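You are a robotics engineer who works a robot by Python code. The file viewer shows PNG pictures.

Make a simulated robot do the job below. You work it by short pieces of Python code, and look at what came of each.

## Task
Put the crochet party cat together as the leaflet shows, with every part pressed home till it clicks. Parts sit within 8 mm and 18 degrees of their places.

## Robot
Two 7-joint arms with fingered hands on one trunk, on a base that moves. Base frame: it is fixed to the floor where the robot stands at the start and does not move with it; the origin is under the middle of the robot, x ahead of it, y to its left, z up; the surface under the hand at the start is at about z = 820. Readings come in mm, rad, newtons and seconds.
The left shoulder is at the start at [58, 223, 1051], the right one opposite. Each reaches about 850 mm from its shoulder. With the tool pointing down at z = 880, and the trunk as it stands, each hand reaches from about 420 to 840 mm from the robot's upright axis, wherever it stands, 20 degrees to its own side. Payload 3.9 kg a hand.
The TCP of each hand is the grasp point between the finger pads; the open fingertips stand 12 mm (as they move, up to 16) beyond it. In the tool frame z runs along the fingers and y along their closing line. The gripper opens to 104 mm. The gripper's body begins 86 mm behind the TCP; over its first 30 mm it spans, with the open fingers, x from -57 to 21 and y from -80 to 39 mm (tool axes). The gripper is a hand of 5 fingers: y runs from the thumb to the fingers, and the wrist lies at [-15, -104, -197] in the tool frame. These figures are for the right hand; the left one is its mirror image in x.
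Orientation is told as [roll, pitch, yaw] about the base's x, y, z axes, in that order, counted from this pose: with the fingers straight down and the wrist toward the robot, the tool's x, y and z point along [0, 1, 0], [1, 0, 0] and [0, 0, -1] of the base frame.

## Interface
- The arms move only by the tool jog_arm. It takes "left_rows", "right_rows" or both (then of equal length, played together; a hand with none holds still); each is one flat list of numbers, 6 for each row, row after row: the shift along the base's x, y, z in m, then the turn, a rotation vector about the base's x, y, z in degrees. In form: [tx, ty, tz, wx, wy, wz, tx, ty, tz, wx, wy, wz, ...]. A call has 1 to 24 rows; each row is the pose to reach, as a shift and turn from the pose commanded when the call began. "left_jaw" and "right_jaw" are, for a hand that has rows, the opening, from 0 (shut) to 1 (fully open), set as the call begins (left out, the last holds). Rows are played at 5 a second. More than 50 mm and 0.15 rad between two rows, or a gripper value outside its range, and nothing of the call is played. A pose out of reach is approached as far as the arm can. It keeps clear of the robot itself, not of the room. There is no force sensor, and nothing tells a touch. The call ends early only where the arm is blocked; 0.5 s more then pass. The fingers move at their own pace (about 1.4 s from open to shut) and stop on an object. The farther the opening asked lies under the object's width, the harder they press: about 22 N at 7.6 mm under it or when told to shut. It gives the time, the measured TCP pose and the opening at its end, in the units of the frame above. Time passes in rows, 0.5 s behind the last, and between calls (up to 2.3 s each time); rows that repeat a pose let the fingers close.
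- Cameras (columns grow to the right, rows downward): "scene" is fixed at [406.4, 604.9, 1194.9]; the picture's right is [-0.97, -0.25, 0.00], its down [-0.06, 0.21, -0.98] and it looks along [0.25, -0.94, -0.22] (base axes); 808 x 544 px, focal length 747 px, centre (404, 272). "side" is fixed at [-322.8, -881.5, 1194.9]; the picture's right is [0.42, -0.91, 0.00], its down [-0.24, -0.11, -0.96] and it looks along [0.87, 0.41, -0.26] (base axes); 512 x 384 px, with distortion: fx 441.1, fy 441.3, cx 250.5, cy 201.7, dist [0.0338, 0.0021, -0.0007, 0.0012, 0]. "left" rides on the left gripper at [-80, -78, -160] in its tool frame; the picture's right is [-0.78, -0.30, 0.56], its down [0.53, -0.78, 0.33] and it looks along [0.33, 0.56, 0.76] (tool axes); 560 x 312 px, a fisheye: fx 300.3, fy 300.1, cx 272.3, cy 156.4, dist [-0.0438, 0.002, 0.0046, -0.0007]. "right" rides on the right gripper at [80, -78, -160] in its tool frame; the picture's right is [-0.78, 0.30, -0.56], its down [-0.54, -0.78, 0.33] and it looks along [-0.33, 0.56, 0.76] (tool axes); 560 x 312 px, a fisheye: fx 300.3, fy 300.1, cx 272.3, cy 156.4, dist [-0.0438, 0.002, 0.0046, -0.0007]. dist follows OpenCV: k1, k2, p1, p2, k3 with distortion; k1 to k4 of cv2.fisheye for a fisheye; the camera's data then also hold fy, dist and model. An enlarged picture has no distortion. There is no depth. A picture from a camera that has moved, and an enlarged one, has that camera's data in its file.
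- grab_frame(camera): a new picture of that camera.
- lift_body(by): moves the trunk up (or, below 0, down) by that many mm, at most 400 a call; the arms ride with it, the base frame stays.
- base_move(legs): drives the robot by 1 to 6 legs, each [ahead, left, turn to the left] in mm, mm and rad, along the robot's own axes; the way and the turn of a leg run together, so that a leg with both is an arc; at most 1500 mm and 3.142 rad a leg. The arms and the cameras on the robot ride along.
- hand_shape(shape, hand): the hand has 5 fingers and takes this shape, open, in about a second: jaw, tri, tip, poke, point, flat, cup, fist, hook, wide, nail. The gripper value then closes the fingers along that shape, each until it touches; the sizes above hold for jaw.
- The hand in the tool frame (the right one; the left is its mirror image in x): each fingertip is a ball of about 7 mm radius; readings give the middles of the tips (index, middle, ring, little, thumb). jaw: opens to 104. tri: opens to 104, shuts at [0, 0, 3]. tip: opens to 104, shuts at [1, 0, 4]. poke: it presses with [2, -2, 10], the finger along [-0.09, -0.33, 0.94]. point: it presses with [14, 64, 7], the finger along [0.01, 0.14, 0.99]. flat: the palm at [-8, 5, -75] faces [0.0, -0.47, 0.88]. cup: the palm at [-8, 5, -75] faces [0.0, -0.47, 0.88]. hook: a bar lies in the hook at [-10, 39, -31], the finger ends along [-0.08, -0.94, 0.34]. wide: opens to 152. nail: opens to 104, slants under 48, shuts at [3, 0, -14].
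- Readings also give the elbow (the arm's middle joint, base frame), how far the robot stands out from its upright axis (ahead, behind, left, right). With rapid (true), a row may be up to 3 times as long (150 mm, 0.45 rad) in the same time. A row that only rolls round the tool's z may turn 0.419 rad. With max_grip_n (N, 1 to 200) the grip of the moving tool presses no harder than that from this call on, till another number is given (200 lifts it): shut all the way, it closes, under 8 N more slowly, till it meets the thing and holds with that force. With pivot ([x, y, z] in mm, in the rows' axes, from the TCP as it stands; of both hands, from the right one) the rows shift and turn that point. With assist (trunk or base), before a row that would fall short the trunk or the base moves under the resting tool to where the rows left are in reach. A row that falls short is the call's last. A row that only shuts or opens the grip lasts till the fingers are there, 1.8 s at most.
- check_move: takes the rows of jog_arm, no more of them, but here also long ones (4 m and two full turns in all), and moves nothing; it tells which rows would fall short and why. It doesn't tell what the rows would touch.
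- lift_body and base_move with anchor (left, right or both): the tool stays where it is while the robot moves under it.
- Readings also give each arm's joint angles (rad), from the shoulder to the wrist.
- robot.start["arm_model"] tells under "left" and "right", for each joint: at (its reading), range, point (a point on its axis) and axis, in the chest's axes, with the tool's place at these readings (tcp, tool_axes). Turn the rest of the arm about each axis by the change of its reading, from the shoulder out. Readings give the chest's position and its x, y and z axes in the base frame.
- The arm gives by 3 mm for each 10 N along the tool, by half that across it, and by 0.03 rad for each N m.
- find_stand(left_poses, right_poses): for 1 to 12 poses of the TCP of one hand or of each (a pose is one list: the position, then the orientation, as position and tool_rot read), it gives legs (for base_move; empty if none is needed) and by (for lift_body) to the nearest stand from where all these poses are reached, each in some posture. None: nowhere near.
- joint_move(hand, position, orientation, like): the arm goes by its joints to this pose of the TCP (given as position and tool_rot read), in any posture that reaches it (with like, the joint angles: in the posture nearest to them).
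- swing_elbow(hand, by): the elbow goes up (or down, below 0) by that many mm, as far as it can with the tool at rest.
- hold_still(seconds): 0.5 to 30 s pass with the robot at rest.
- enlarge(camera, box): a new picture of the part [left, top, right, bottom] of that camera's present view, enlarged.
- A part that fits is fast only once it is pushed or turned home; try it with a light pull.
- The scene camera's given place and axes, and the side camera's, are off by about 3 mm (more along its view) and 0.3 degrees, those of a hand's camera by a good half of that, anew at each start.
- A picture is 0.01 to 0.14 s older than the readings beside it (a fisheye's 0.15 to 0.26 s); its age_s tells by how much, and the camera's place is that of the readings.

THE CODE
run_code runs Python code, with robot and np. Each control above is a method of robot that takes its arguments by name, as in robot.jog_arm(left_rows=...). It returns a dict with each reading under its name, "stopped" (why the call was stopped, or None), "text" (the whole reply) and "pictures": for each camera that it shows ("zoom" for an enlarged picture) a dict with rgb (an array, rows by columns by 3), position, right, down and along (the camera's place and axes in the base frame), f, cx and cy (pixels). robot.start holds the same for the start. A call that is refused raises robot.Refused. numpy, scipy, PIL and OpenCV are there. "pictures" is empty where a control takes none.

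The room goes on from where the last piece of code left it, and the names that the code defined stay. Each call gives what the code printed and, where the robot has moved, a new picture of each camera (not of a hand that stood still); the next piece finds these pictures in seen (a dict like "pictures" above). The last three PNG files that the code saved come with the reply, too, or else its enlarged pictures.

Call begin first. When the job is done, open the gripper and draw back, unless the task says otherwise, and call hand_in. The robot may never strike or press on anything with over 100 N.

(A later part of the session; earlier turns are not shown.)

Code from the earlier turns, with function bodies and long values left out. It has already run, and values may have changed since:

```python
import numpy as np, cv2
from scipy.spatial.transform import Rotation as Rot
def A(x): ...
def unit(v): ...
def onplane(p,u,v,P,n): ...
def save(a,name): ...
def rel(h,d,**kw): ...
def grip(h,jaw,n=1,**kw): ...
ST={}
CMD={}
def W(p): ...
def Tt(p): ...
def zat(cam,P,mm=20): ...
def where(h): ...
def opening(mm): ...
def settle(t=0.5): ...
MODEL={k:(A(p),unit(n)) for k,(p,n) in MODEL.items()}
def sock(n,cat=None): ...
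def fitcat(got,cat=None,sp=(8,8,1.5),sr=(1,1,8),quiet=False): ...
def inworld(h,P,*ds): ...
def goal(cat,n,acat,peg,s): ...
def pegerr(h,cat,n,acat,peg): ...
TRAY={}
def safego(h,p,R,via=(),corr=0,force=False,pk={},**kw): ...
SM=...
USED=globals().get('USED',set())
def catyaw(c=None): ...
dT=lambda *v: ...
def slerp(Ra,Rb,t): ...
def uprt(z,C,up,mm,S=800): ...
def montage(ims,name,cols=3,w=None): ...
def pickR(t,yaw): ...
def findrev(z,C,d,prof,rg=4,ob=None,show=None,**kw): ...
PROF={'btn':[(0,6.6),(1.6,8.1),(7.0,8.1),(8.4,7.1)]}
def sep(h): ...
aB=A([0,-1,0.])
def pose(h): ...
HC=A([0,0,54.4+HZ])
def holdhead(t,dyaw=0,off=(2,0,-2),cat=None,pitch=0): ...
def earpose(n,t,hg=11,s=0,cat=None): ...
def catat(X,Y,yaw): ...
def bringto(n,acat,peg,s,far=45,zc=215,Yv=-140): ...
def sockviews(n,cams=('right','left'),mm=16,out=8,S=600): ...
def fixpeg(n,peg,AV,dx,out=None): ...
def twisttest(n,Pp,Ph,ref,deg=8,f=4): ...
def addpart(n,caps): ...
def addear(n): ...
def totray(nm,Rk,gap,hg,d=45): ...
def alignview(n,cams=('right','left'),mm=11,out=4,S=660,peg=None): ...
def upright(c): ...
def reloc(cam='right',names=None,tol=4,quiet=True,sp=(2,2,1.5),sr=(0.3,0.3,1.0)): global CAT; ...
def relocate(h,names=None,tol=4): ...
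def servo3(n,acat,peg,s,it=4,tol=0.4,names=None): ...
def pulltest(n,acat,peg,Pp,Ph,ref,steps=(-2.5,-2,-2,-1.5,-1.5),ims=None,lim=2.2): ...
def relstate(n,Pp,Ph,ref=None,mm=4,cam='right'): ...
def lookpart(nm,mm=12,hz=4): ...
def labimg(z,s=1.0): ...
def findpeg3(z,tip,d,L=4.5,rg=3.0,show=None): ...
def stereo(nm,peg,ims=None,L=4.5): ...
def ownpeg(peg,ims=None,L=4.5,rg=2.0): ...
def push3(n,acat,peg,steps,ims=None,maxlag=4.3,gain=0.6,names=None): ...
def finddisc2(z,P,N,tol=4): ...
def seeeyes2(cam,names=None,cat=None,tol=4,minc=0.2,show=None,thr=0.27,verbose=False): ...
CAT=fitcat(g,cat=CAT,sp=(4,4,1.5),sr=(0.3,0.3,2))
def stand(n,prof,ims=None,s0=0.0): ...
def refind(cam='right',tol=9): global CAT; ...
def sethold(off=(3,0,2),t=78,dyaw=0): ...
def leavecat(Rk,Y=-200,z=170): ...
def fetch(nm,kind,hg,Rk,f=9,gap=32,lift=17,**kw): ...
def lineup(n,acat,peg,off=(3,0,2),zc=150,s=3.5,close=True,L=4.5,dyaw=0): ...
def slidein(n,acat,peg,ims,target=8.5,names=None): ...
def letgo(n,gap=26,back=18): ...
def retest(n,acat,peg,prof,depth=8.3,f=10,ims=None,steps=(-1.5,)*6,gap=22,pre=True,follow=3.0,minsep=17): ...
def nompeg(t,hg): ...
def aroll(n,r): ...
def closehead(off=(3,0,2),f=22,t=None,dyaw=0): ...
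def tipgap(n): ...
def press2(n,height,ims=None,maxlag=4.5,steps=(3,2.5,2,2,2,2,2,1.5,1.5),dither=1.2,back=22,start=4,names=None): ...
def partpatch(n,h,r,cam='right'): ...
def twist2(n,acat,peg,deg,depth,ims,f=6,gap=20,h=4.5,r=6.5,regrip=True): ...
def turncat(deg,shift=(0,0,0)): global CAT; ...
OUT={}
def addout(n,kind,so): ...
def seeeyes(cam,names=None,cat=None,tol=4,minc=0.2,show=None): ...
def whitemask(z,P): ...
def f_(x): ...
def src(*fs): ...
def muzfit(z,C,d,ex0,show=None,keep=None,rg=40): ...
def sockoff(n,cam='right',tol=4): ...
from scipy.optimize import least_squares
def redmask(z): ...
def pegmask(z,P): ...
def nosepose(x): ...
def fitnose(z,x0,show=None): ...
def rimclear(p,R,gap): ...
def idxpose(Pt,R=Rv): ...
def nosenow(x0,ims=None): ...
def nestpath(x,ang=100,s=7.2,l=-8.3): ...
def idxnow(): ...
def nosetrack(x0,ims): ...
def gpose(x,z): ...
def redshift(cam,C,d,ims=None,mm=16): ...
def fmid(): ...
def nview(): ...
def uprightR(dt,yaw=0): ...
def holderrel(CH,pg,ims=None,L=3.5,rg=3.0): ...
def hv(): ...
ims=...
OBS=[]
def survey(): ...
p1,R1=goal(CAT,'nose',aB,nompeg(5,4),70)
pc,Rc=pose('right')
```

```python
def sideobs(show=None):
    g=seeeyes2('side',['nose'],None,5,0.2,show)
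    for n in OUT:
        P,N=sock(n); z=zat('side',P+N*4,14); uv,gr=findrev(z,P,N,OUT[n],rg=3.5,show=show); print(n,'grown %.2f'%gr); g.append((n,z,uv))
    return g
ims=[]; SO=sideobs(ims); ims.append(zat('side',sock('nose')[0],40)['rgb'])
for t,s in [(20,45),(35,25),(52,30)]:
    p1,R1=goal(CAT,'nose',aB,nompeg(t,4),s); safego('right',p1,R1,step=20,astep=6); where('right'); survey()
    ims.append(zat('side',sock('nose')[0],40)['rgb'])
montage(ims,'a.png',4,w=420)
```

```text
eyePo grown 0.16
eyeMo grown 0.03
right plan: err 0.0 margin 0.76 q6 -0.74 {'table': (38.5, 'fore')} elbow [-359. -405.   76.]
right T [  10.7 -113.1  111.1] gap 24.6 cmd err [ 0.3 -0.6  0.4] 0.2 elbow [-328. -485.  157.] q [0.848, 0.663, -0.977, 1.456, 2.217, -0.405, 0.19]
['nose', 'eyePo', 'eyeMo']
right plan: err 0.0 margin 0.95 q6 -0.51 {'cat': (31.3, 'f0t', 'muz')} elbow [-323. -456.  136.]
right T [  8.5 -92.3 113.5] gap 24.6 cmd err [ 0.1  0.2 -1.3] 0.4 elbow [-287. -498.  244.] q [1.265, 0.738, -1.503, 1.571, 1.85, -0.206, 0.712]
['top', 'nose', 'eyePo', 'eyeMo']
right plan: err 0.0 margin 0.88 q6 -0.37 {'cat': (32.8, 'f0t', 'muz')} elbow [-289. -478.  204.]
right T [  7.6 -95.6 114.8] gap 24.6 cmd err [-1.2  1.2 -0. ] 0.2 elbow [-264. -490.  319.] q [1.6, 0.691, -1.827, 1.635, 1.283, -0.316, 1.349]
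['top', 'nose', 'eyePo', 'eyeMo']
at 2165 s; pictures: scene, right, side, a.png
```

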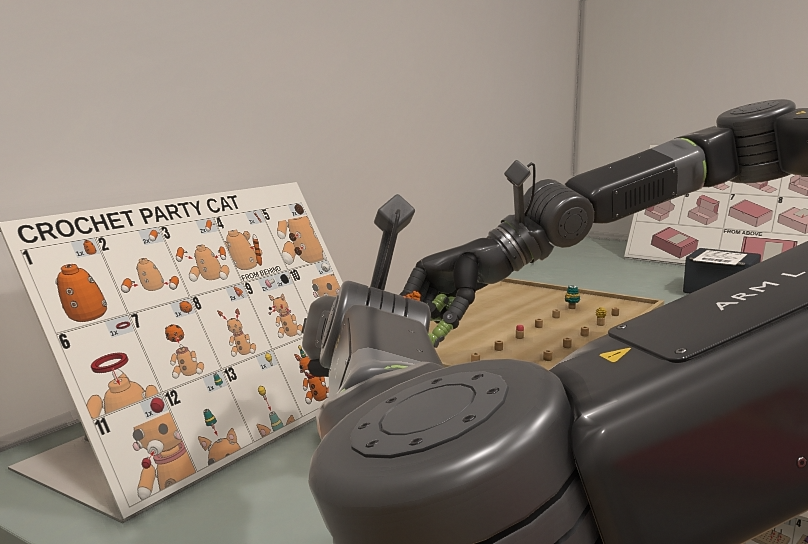

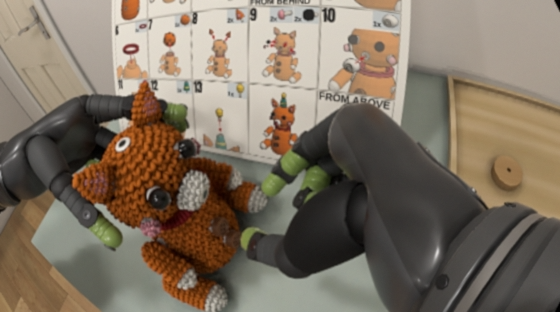

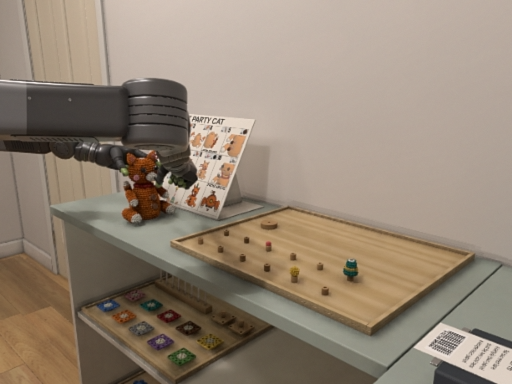

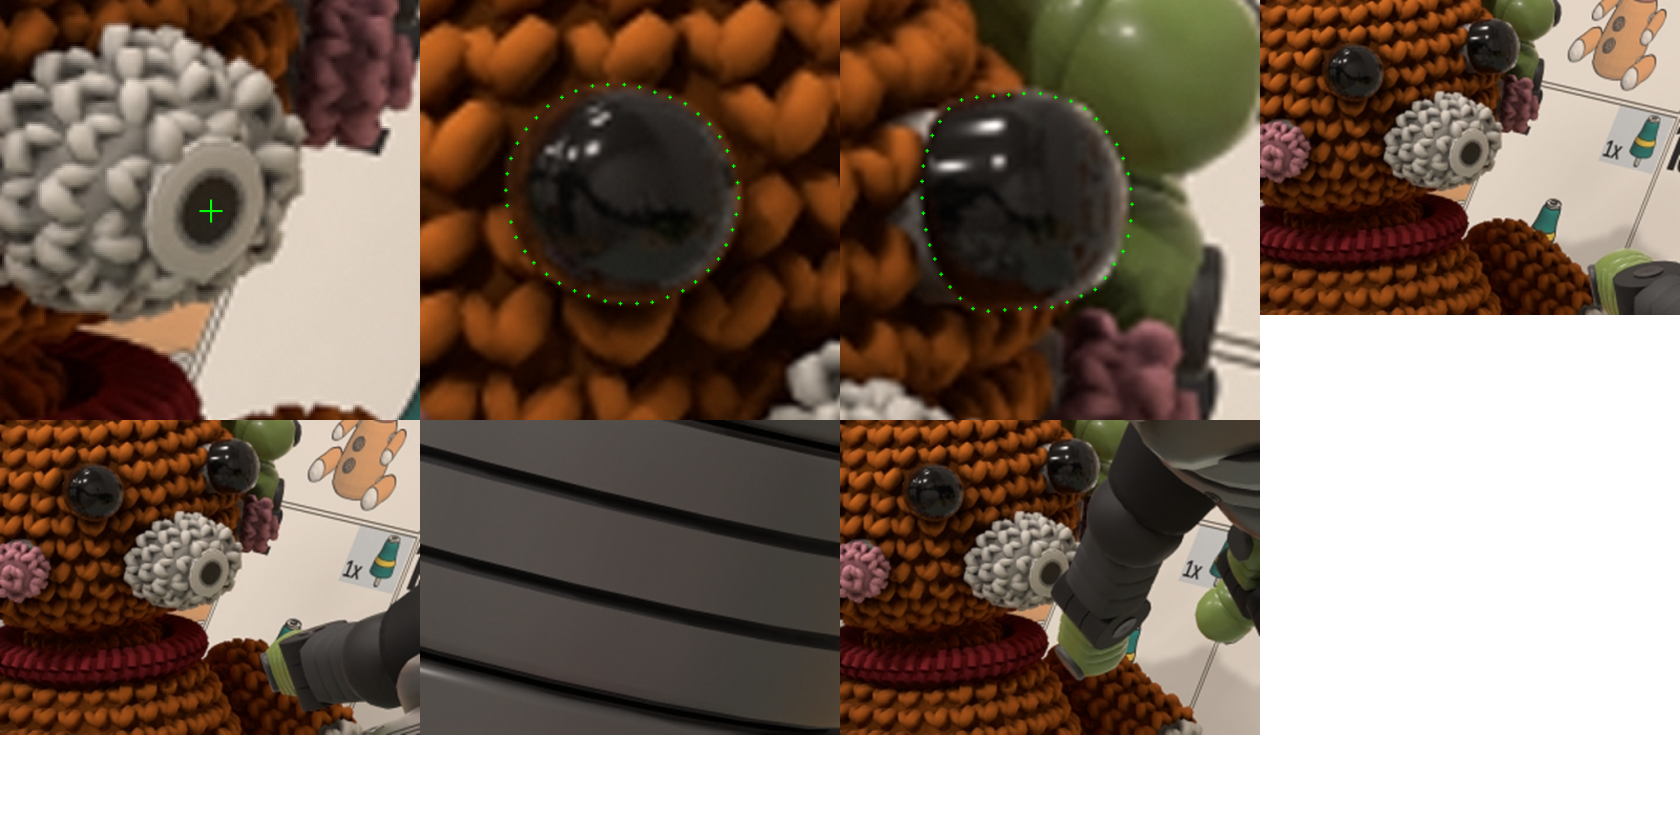

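```python
views=OBS+[SO]
def res(x):
    dn=x[:3]; w=x[3:6]; Rc_=Rot.from_rotvec(np.radians(w)).as_matrix()@CAT[1]; hc=CAT[0]+CAT[1]@HC+x[6:9]; r=[]
    for i,g in enumerate(views):
        off=x[9+3*i:12+3*i]
        for n,z,uv in g:
            P=hc+Rc_@(MODEL[n][0]+(dn if n=='nose' else 0)-HC); o=A(z['position'])+off
            v=unit(onplane(z,uv[0],uv[1],P,unit(P-A(z['position'])))-A(z['position'])); e=(P-o)-v*((P-o)@v)
            r+=list(e/(0.07 if n in('nose','top') else 0.15))
        r+=list(off/(1.3 if i<len(OBS) else 3))
    return np.r_[r,w/[0.5,0.5,2],dn/3]
r=least_squares(res,np.zeros(9+3*len(views)),loss='soft_l1',f_scale=2)
cov=np.linalg.inv(r.jac.T@r.jac); print('nose shift',r.x[:3].round(2),'sd',np.sqrt(np.diag(cov))[:3].round(2),'rot',r.x[3:6].round(2),'hc',r.x[6:9].round(2)); print(r.x[9:].reshape(-1,3).round(1)); print('rms',np.sqrt(np.mean(r.fun**2)))
Nn=MODEL['nose'][1]; print('along N',r.x[:3]@Nn,'up',r.x[:3]@np.cross(Nn,[0,1,0])*-1)
```

```text
nose shift [-0.07  0.13  0.06] sd [0.24 0.14 0.17] rot [-0.28  0.07  0.1 ] hc [0.59 1.06 0.18]
[[-0.3 -0.5 -0.5]
 [ 0.3  0.3 -0.6]
 [-0.9  0.3  0.7]
 [ 1.  -0.2  0.5]
 [-0.3  0.7 -0.3]]
rms 0.4270613951482488
along N 0.06101562815040257 up 0.07053546774256543
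at 2165 s; pictures: none, as the robot has not moved
```

```python
Rk=pickR(35,0); leavecat(Rk)
peg0,peg=fetch('nose2','nose',4.2,Rk,f=10,gap=30,lift=17)
print(ST['right_fingertips'])
def multistereo(nm,peg,n=5,L=4.5):
    out=[peg[0]]; mids=[]
    for k in range(n):
        rel('right',dT(*[(1.5,0,0),(0,1.5,0),(-1.5,0,0),(0,-1.5,0),(0,0,1.5),(0,0,-1.5)][k%6]),step=2); settle()
        import io,contextlib
        with contextlib.redirect_stdout(io.StringIO()): q=stereo(nm,(np.mean(out,0),peg[1],peg[2]),None,L)
        out.append(q[0]); ft=A(ST['right_fingertips']); mids.append((ft[0]+ft[4])/2)
    out=np.array(out); print(out.round(2)); print('mean',out.mean(0).round(2),'finger mid',np.mean(mids,0).round(2))
    return (out.mean(0),peg[1],peg[2])
peg=multistereo('nose2',peg,6); print(peg0[0])
```

```text
right plan: err 0.0 margin 0.55 q6 -0.54 {} elbow [-250. -467.  315.]
right plan: err 0.0 margin 0.53 q6 -1.32 {'table': (38.7, 'f0t')} elbow [-302. -504.  232.]
right plan: err 0.0 margin 0.69 q6 -1.28 {'table': (9.6, 'f0t')} elbow [-294. -506.  248.]
  part moved [-0.4  0.5 -1.1] grown -0.09
  part moved [-1.2 -0.  -1. ] grown -0.08
  off in tool [ 0.9  1.4 -0.9]
  part moved [ 0.1  0.2 -0.4] grown -0.11
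  off in tool [ 0.6  0.  -0.7]
  part moved [0.4 0.  0.3] grown -0.11
  off in tool [ 0.3 -0.3  0.2]
  part moved [0.4 0.2 0.1] grown -0.06
sep 21.4 21.5
slip mm [-0.52 -0.29]
right holder shift [-0.2  0.4 -0.8] grown -0.04 peg score 7.3
side holder shift [-0.2  0.4  0.4] grown -0.11 peg score 8.1
peg tip in tool [ 8.92 -0.77 13.46] was [ 8.17  0.06 14.62] miss [0.18 0.18]
[[1.7, 10.2, 5.3], [-7.6, -1.7, -59.0], [-25.1, -3.4, -64.5], [-36.9, -4.9, -70.2], [0.5, -11.3, 2.5]]
[[ 8.92 -0.77 13.46]
 [ 8.48 -0.21 14.93]
 [ 8.97 -0.14 14.78]
 [ 9.05 -0.28 14.5 ]
 [ 8.85 -0.17 14.48]
 [ 9.09 -0.29 14.25]
 [ 9.07 -0.27 14.48]]
mean [ 8.92 -0.31 14.41] finger mid [ 1.85 -0.68  4.11]
[ 8.17  0.06 14.62]
at 2188 s; pictures: scene, right, side, a.png
```

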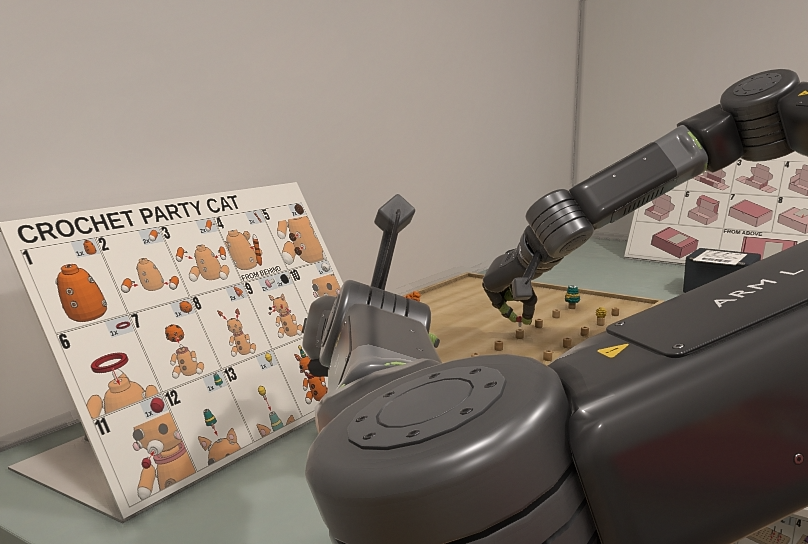

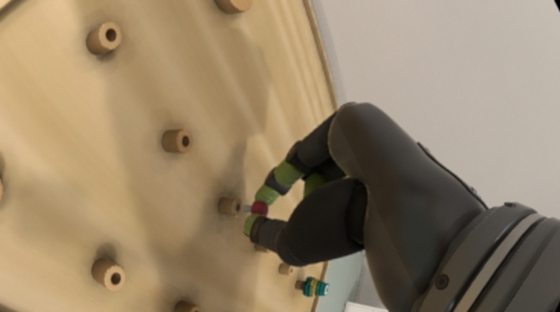

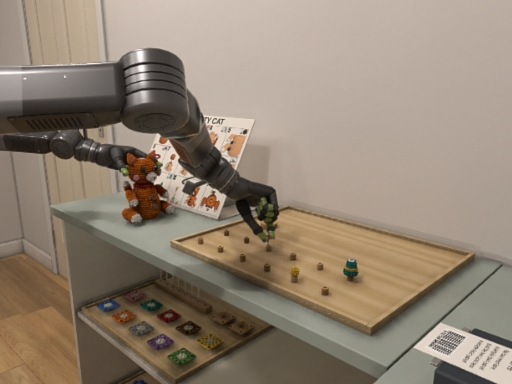

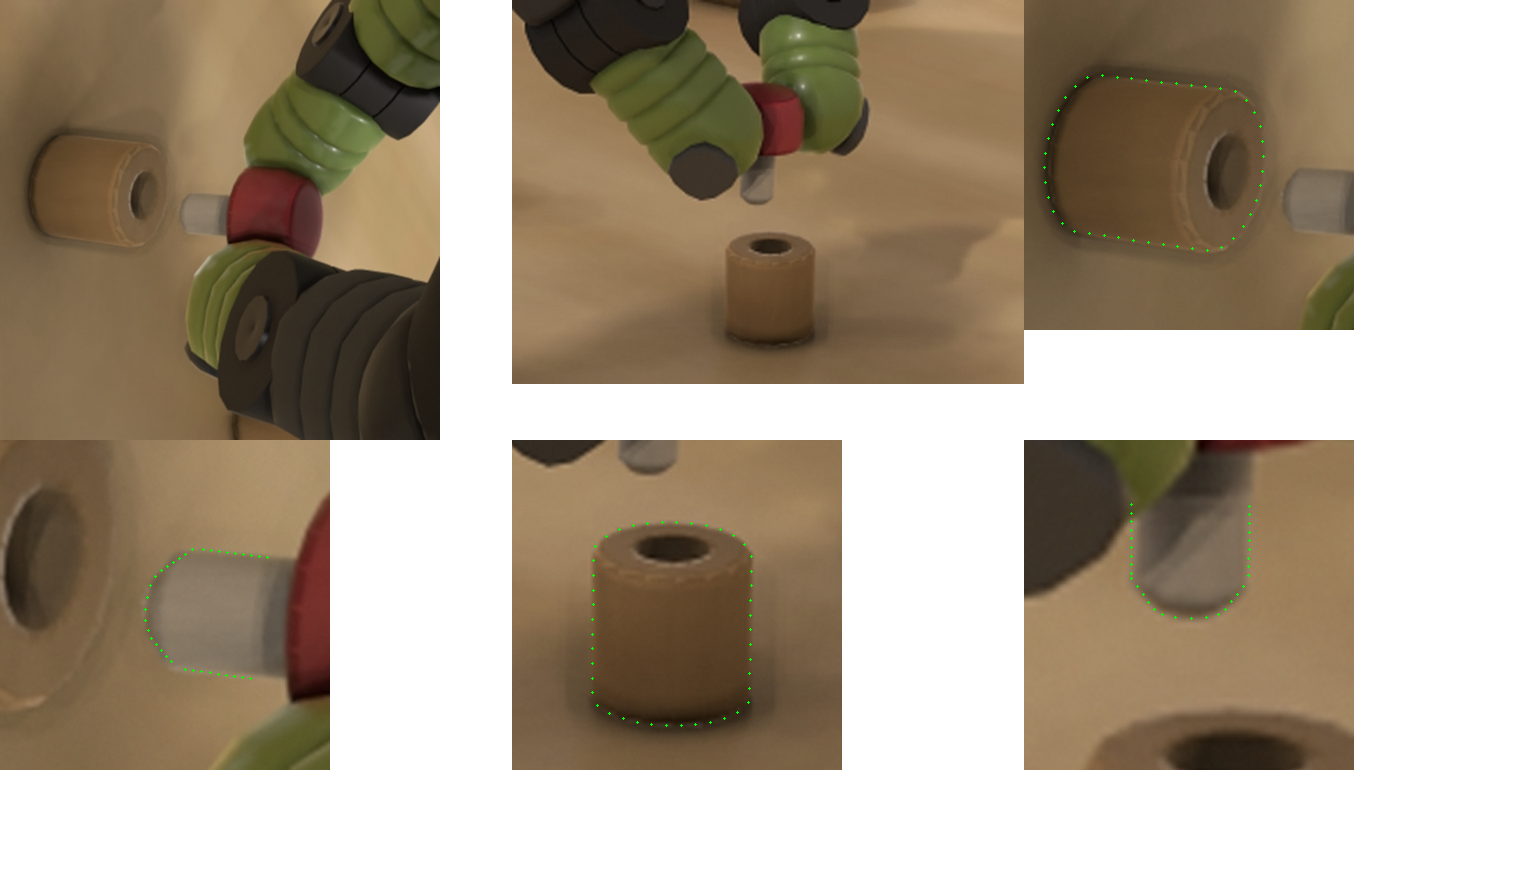

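```python
pegNose=peg; print(Tt(CAT[0]),catyaw())
peg,AV=lineup('nose',aB,peg,off=(4,0,1),zc=170,s=3.5,dyaw=0)
print(peg[0],sep('right'))
```

```text
[-0.61 -3.29 -1.1 ] 95.75581202651263
right plan: err 0.0 margin 0.55 q6 -0.72 {'cat': (20.2, 'f0t', 'muz')} elbow [-325. -436.  119.]
right T [  7.9 -82.5 113.8] gap 5.1 cmd err [ 0.   1.  -1.3] 0.3 elbow [-274. -491.  255.] q [1.344, 0.717, -1.593, 1.576, 1.82, -0.173, 0.796]
left off [1.  5.7 0.2]
gap 76.6
cat by ['right'] ['top', 'nose', 'eyePo', 'eyeMo'] T [ 0.27 -2.98 -0.46] rpy [-0.09  0.02 95.3 ] res 0.05 sd [0.5 0.4 0.2 0.2 0.2 0.2]
4
own view: tip moved [ 0.11 -0.2   0.13] score 12.2
  tip: out 14.38, across -0.56 -1.93; tilt 0.7 roll -0.4
  tip: out 4.77, across -0.39 2.27; tilt 0.4 roll 0.4
  tip: out 2.95, across 1.19 -0.14; tilt 0.2 roll 0.1
  tip: out 2.71, across -0.06 -0.28; tilt 0.2 roll 0.3
right right in cat [ 0.07  0.9  -0.44] view off-axis 59 px/mm 30.0
[ 9.03 -0.5  14.54] 21.6
at 2202 s; pictures: scene, right, left, side, a.png
```

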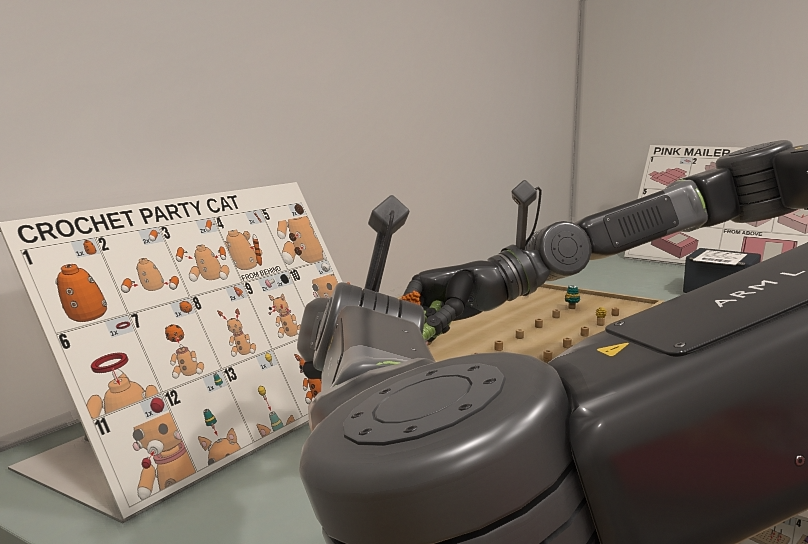

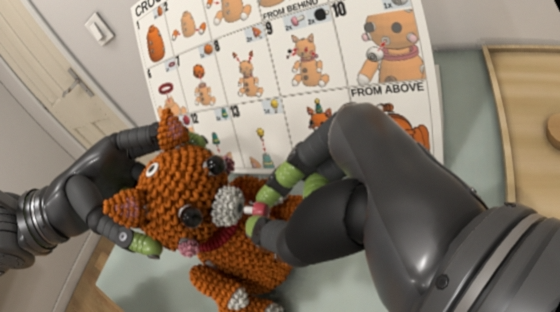

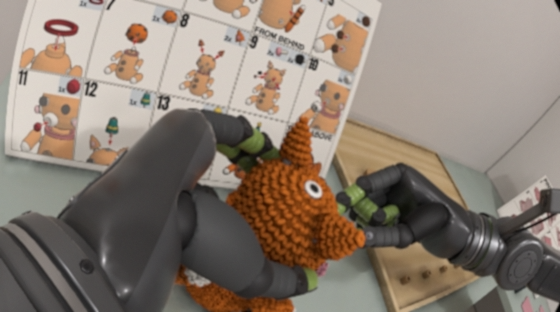

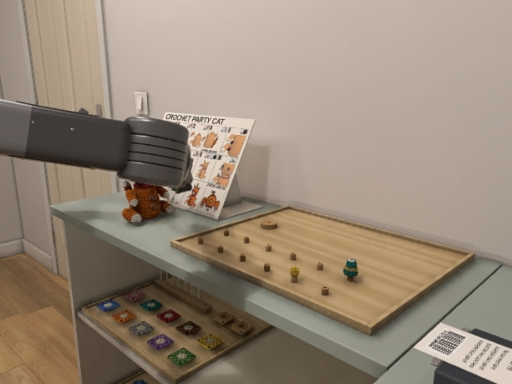

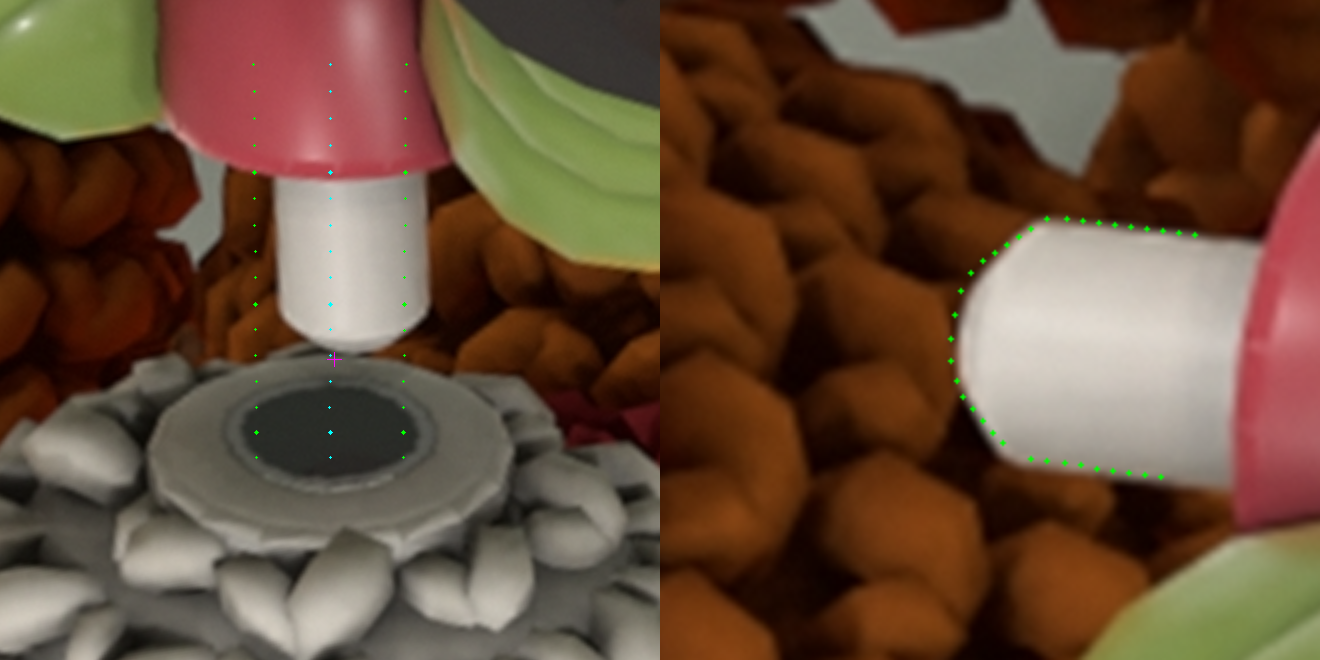

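```python
import io,contextlib
def relnow(n,pg,L=4.5):
    reloc('right')
    with contextlib.redirect_stdout(io.StringIO()): q=ownpeg(pg,None,L=L,rg=1.8)
    P,N=sock(n); e=inworld('right',*q)[0]-P; o=e@N; l=e-o*N
    print('  out %.2f lateral(cat) %s lag %.1f sep %.1f'%(o,(CAT[1].T@l).round(2),(pose('right')[0]-CMD['right'][0])@N,sep('right'))); return o,l,q
def creepin(n,pg,tgt,L=4.5,it=4,tol=0.5):
    for k in range(it+1):
        o,l,q=relnow(n,pg,L)
        if (np.linalg.norm(l)<tol and abs(o-tgt)<0.7) or k==it: return o,l,q
        rel('right',-l*0.7+sock(n)[1]*(tgt-o)*0.85,step=1.5); settle()
o,l,q=creepin('nose',peg,1.3)
AV=alignview('nose',cams=('right',),peg=q,mm=9,out=2); save(AV[0][0],'a.png')
```

```text
out 3.58 lateral(cat) [ 0.15  0.33 -0.91] lag -1.7 sep 21.6
  out 1.70 lateral(cat) [ 0.09 -0.21 -0.56] lag -1.6 sep 21.6
  out 1.73 lateral(cat) [ 0.1  -0.21 -0.63] lag -1.2 sep 21.6
  out 0.86 lateral(cat) [-0.04 -0.25  0.26] lag -1.2 sep 22.3
right right in cat [ 0.07  0.9  -0.43] view off-axis 60 px/mm 36.7
at 2205 s; pictures: scene, side, a.png
```

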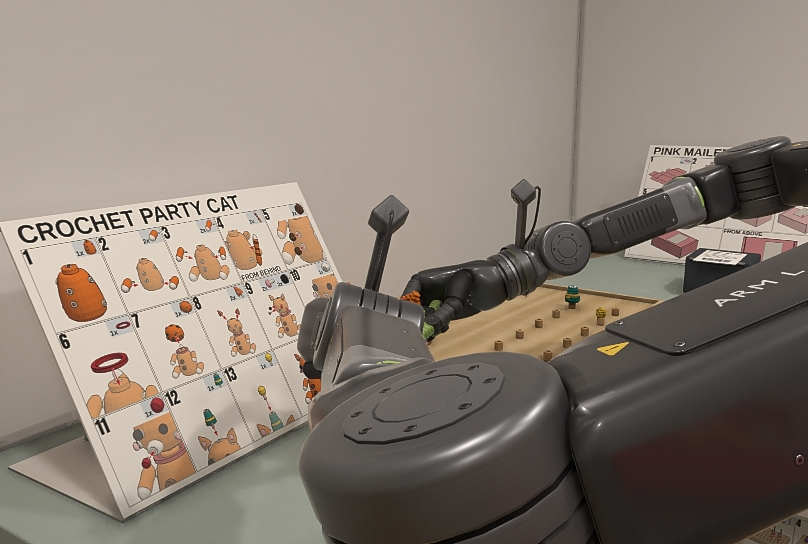

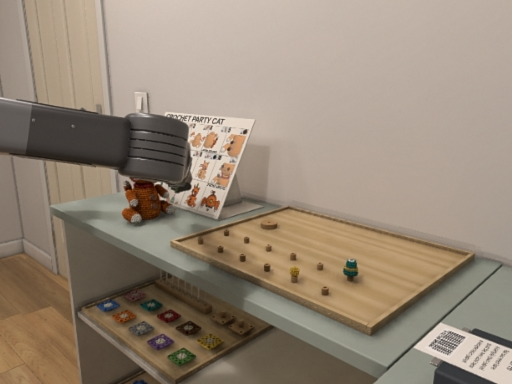

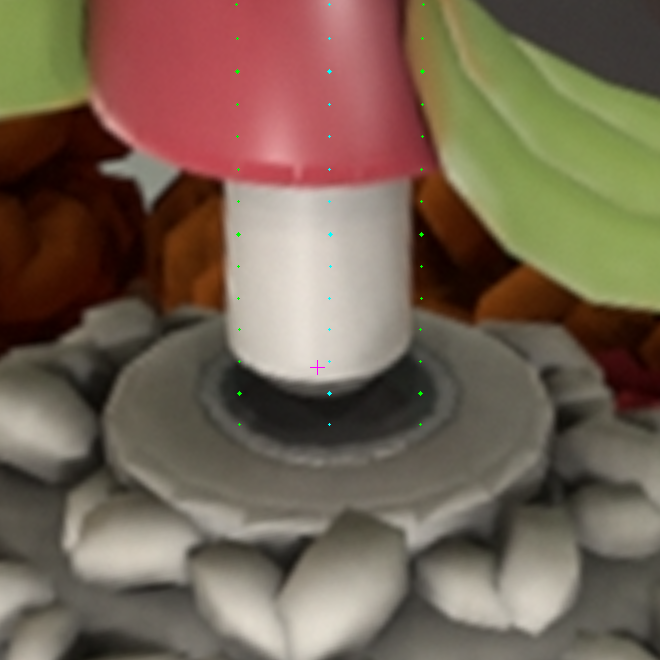

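```python
def pv(n,mm=11,out=3): 
    P,N=sock(n); C=P+N*out; return uprt(zat('right',C,mm*1.45),C,N,mm,S=500)['rgb']
N=sock('nose')[1]; USED.add('nose')
rel('right',-N*2.5-l*0.5,step=1.3); settle(); reloc('right'); pegerr('right',CAT,'nose',aB,peg); print('lag %.1f'%((pose('right')[0]-CMD['right'][0])@N),sep('right'))
save(pv('nose'),'a.png')
```

```text
tip: out -2.24, across -0.02 0.92; tilt 0.2 roll -0.1
lag -1.6 22.299999999999997
at 2206 s; pictures: scene, side, a.png
```

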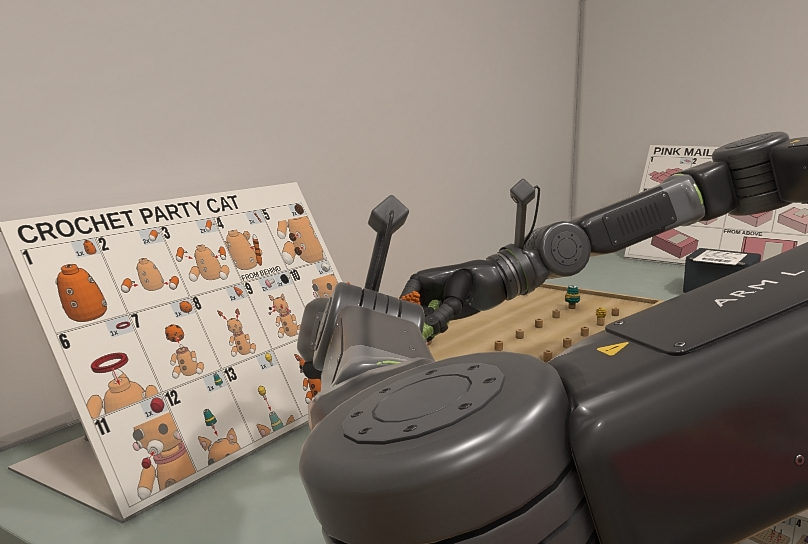

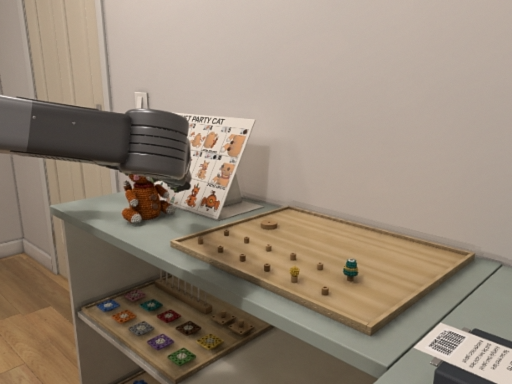

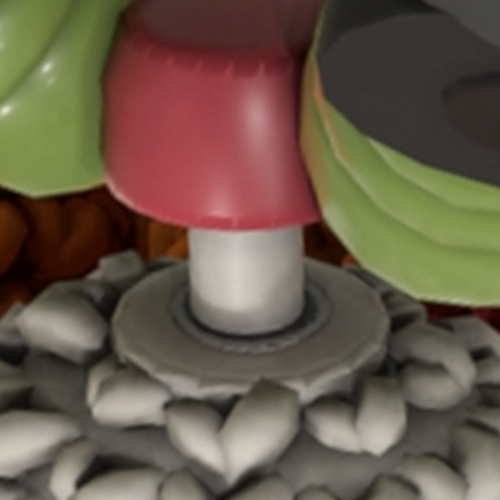

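```python
ims=[]; lag0=-1.4
for k in range(4):
    P,N=sock('nose'); e=P-inworld('right',*peg)[0]; l=e-(e@N)*N
    rel('right',-N*1.9+l*0.3,step=1.0); settle(); reloc('right'); lag=(pose('right')[0]-CMD['right'][0])@N
    print('lag %.1f sep %.1f'%(lag-lag0,sep('right')),end=''); pegerr('right',CAT,'nose',aB,peg); ims.append(pv('nose'))
    if lag-lag0>1.8 or (inworld('right',*peg)[0]-sock('nose')[0])@N<-8.2: break
stand('nose',PROF['nose'])
montage(ims,'a.png',4,w=420)
```

```text
lag 0.6 sep 22.3  tip: out -4.17, across 0.21 0.92; tilt 0.1 roll 0.1
lag 0.7 sep 22.3  tip: out -5.45, across -0.18 0.48; tilt 0.3 roll 0.1
lag 1.2 sep 22.3  tip: out -7.45, across -0.20 0.65; tilt 0.1 roll 0.0
lag 1.2 sep 22.3  tip: out -8.37, across -0.16 0.96; tilt 0.1 roll 0.1
   stand-off 0.94 side -0.19
at 2212 s; pictures: scene, right, side, a.png
```

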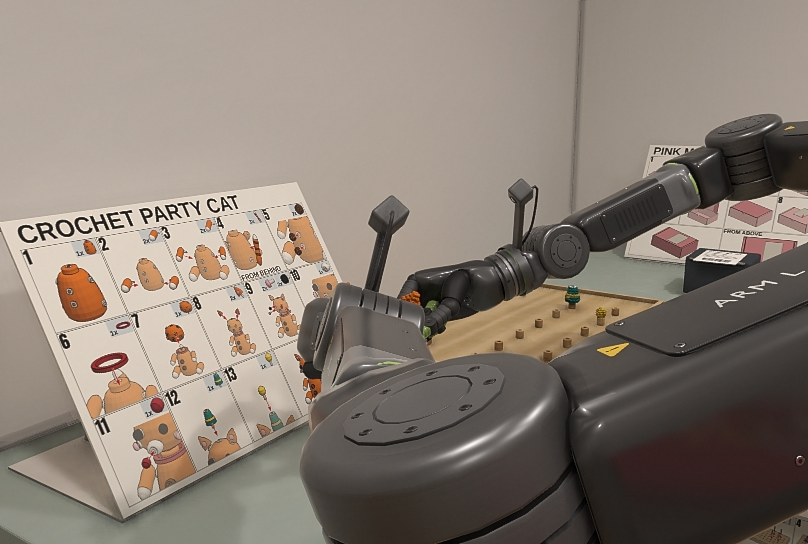

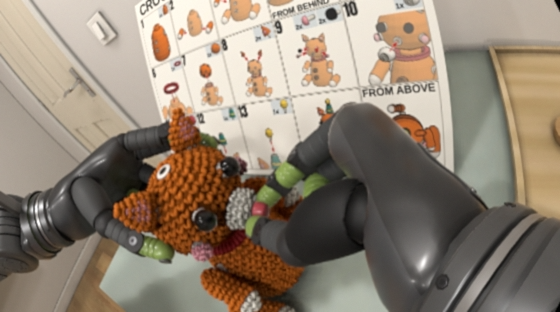

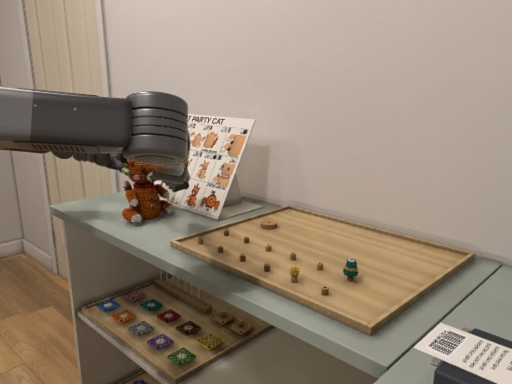

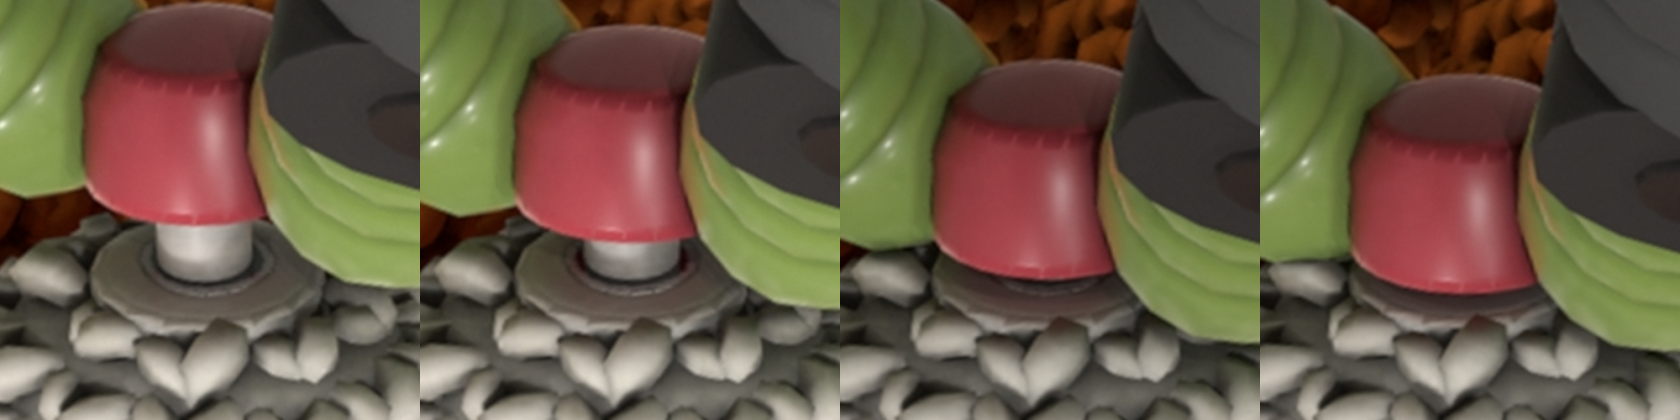

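```python
grip('right',0,n=1,max_grip_n=15); settle(); ims=[]; stand('nose',PROF['nose'])
for k in range(5):
    rel('right',-N*1.5,step=1.0); settle(); reloc('right'); lag=(pose('right')[0]-CMD['right'][0])@N
    print('lag %.1f sep %.1f'%(lag-lag0,sep('right')),end=''); pegerr('right',CAT,'nose',aB,peg); ims.append(pv('nose')); stand('nose',PROF['nose'])
    if lag-lag0>4.6 or sep('right')<18.5: break
montage(ims,'a.png',5,w=360)
```

```text
stand-off 0.82 side 0.38
lag 3.1 sep 20.9  tip: out -7.24, across -0.35 -0.10; tilt 0.7 roll -0.1
   stand-off 1.02 side 0.23
lag 3.8 sep 20.9  tip: out -7.24, across -0.33 -0.14; tilt 0.8 roll -0.1
   stand-off 0.98 side 0.29
lag 4.7 sep 20.9  tip: out -7.30, across -0.36 -0.15; tilt 1.1 roll -0.0
   stand-off 0.93 side 0.33
at 2216 s; pictures: scene, side, a.png
```

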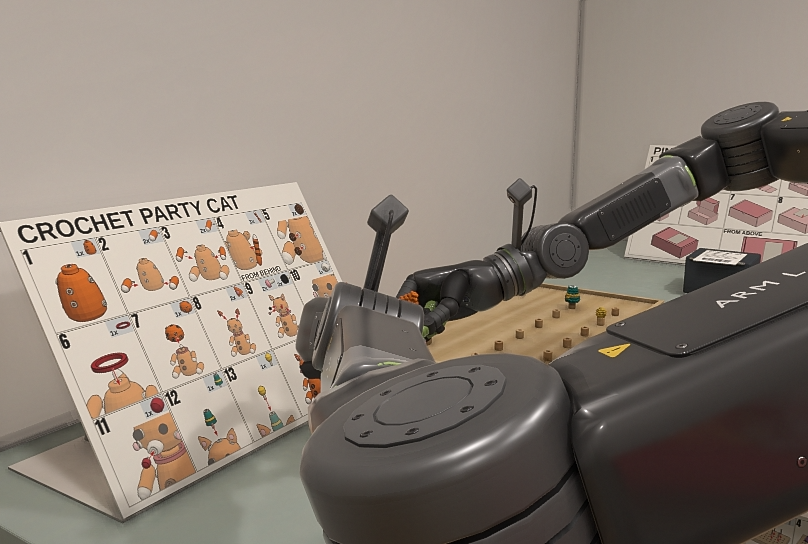

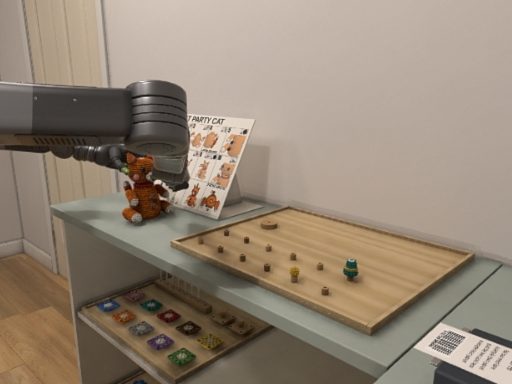

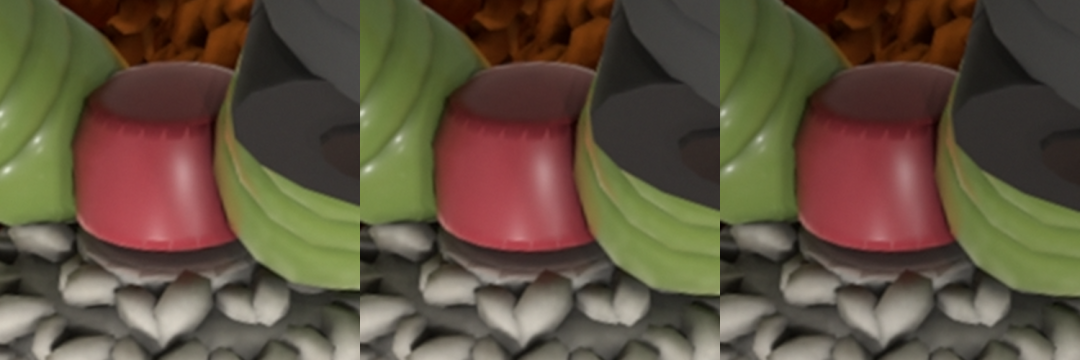

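```python
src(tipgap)
rel('right',N*4.0,step=2); settle()
grip('right',opening(26),n=3); settle(); rel('right',N*24,step=5); settle()
ims=[]; stand('nose',PROF['nose']); ims.append(pv('nose'))
save(ims[0],'a.png')
```

```text
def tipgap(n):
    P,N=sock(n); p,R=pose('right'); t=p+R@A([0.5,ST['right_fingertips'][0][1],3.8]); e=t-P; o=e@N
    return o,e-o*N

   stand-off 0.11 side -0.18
at 2222 s; pictures: scene, right, side, a.png
```

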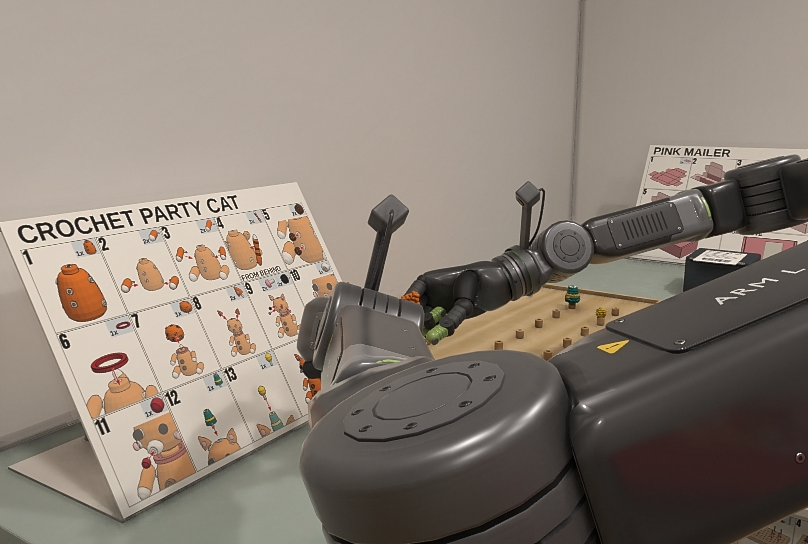

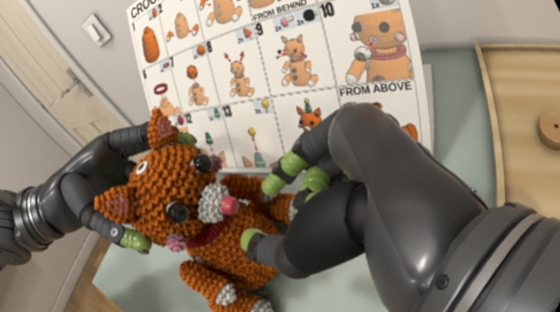

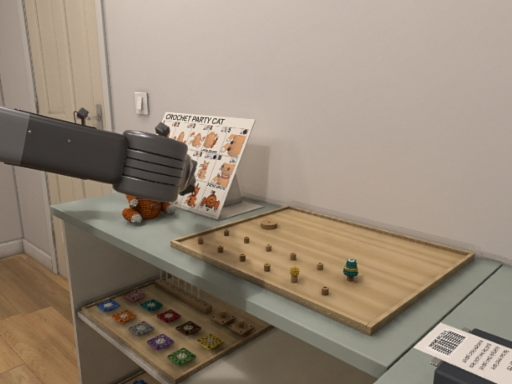

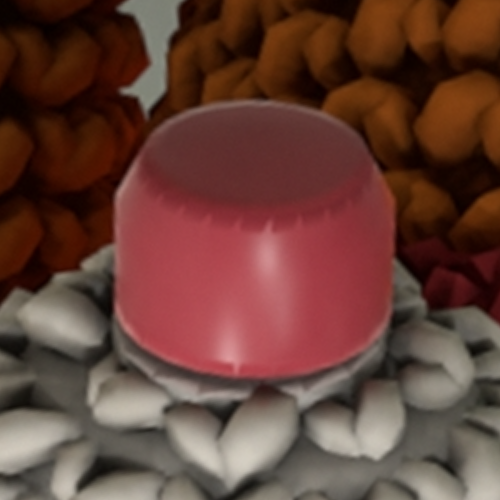

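```python
ims=[]; press2('nose',8.3,ims,maxlag=3.8,dither=1.0)
stand('nose',PROF['nose']); ims=ims[-2:]+[cv2.resize(pv('nose'),(380,380))]
montage(ims,'a.png',3)
```

```text
start gap 3.3 lat 0.5
cmd 3.0 gap 2.1 lat 1.1 squeeze 1.8 lag 2.9 left 0.1 head -1.1 eyes 3
cmd 5.5 gap 1.7 lat 1.3 squeeze 4.0 lag 3.1 left 1.5 head 0.9 eyes 3
cmd 7.5 gap 1.6 lat 2.5 squeeze 5.8 lag 3.3 left 2.9 head 2.5 eyes 3
cmd 9.5 gap -1.5 lat 1.6 squeeze 4.8 lag 3.6 left 2.6 head 1.2 eyes 3
cmd 11.5 gap -1.6 lat 1.9 squeeze 6.6 lag 4.6 left 2.9 head 2.0 eyes 3
cmd 13.5 gap -1.3 lat 1.5 squeeze 8.9 lag 5.5 left 2.3 head 3.4 eyes 3
   stand-off 0.93 side 0.53
at 2238 s; pictures: scene, right, left, side, a.png
```

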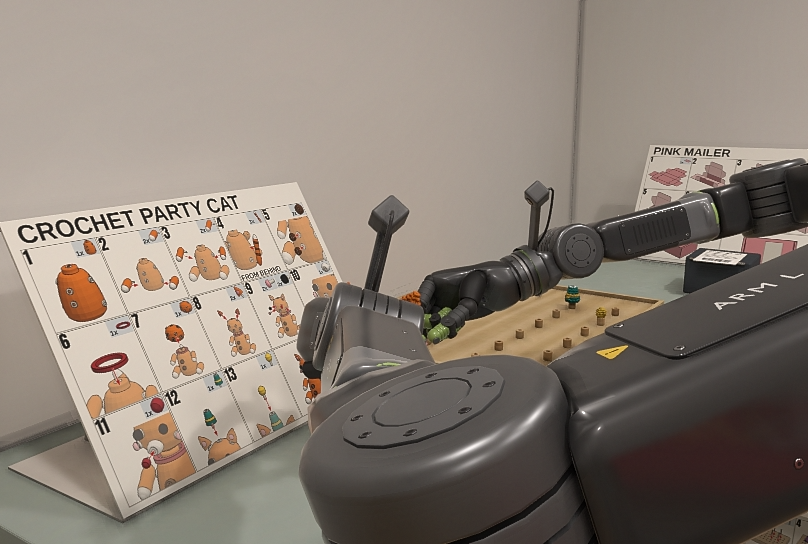

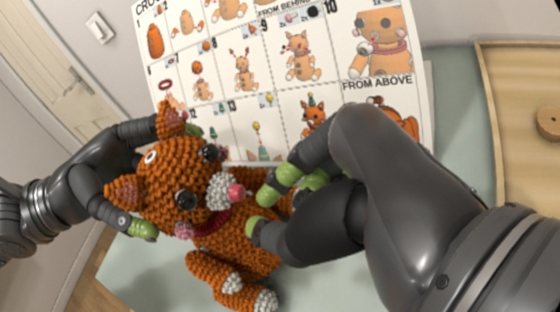

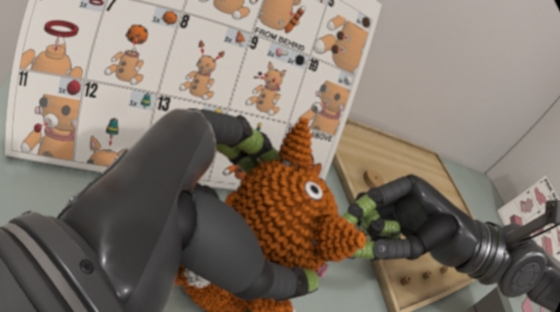

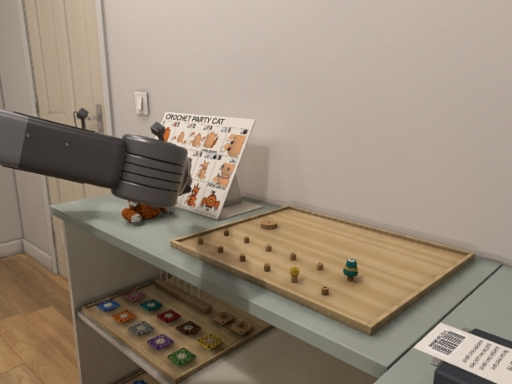

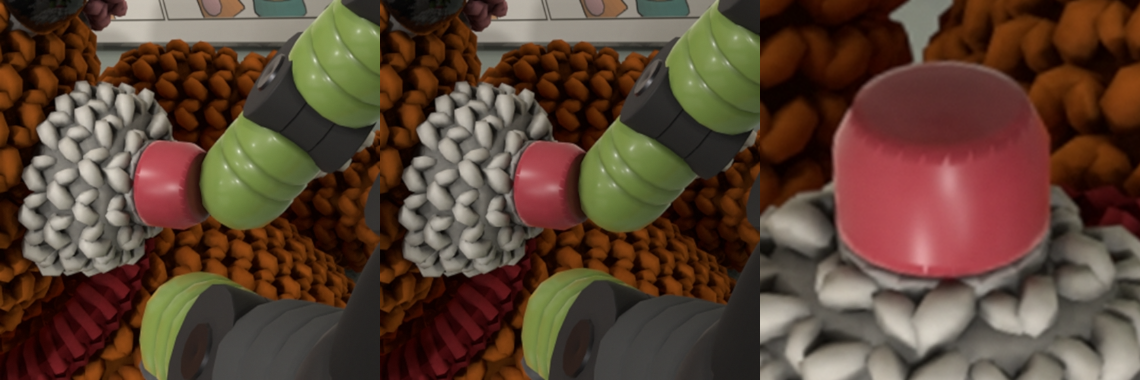

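```python
grip('left',0,n=1,max_grip_n=6); grip('left',opening(96),n=3); settle()
print(refind()); reloc('right',quiet=False); closehead((4,0,1),dyaw=0); reloc('right',quiet=False)
ims=[]; print(retest('nose',aB,peg,PROF['nose'],depth=7.8,f=10,ims=ims,gap=22,minsep=17.5))
montage(ims,'a.png',4)
```

```text
top 0.69; cat by ['right'] ['top'] T [ 0.14 -2.3  -0.49] rpy [-0.   -0.01 95.18] res 0.00 sd [1.4 1.7 0.9 0.1 0.1 3. ]
1
cat by ['right'] ['top', 'eyePo', 'eyeMo'] T [ 0.93 -0.56 -1.31] rpy [-0.06  0.03 95.46] res 0.02 sd [0.6 0.5 0.2 0.2 0.2 0.2]
left off [ 1.2 -0.  -0.7]
gap 74.0
cat by ['right'] ['top', 'eyePo', 'eyeMo'] T [ 2.24 -0.46 -1.22] rpy [-0.12  0.06 95.7 ] res 0.01 sd [0.6 0.5 0.2 0.2 0.2 0.2]
  tip: out 14.84, across -13.88 0.78; tilt 0.6 roll 0.3
  tip: out 6.32, across 0.79 0.13; tilt 0.4 roll -0.4
  tip: out 5.90, across 0.58 -0.12; tilt 0.5 roll -0.2
  tip: out 5.78, across 0.51 -0.21; tilt 0.4 roll -0.1
  tip: out -2.97, across -0.16 0.52; tilt 0.3 roll -0.3
step 2.5 lag -0.4 sep 37.5 eyes 3 cat [ 2.1  0.3 -1. ] 95.6  tip: out -5.73, across 0.45 0.65; tilt 0.4 roll -0.4
step 2.4 lag -0.5 sep 37.5 eyes 3 cat [ 1.4  0.9 -0.9] 95.6  tip: out -7.75, across 0.43 0.07; tilt 0.3 roll -0.2
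sep 21.2
   stand-off -0.44 side 0.40
  tip: out -7.12, across 0.57 -1.12; tilt 0.7 roll -0.5
   stand-off -0.40 side -0.03
pulled 1.5 lag 0.3 sep 21.1 hand-vs-head 0.6
   stand-off -0.30 side 0.18
pulled 3.0 lag -0.8 sep 21.1 hand-vs-head 0.7
   stand-off -0.35 side 0.17
pulled 4.5 lag -1.1 sep 19.0 hand-vs-head 3.4
   stand-off -0.00 side 0.14
pulled 6.0 lag 0.4 sep 13.3 hand-vs-head 6.8
(np.float64(0.4401248217729659), 6.0)
at 2260 s; pictures: scene, right, side, a.png
```

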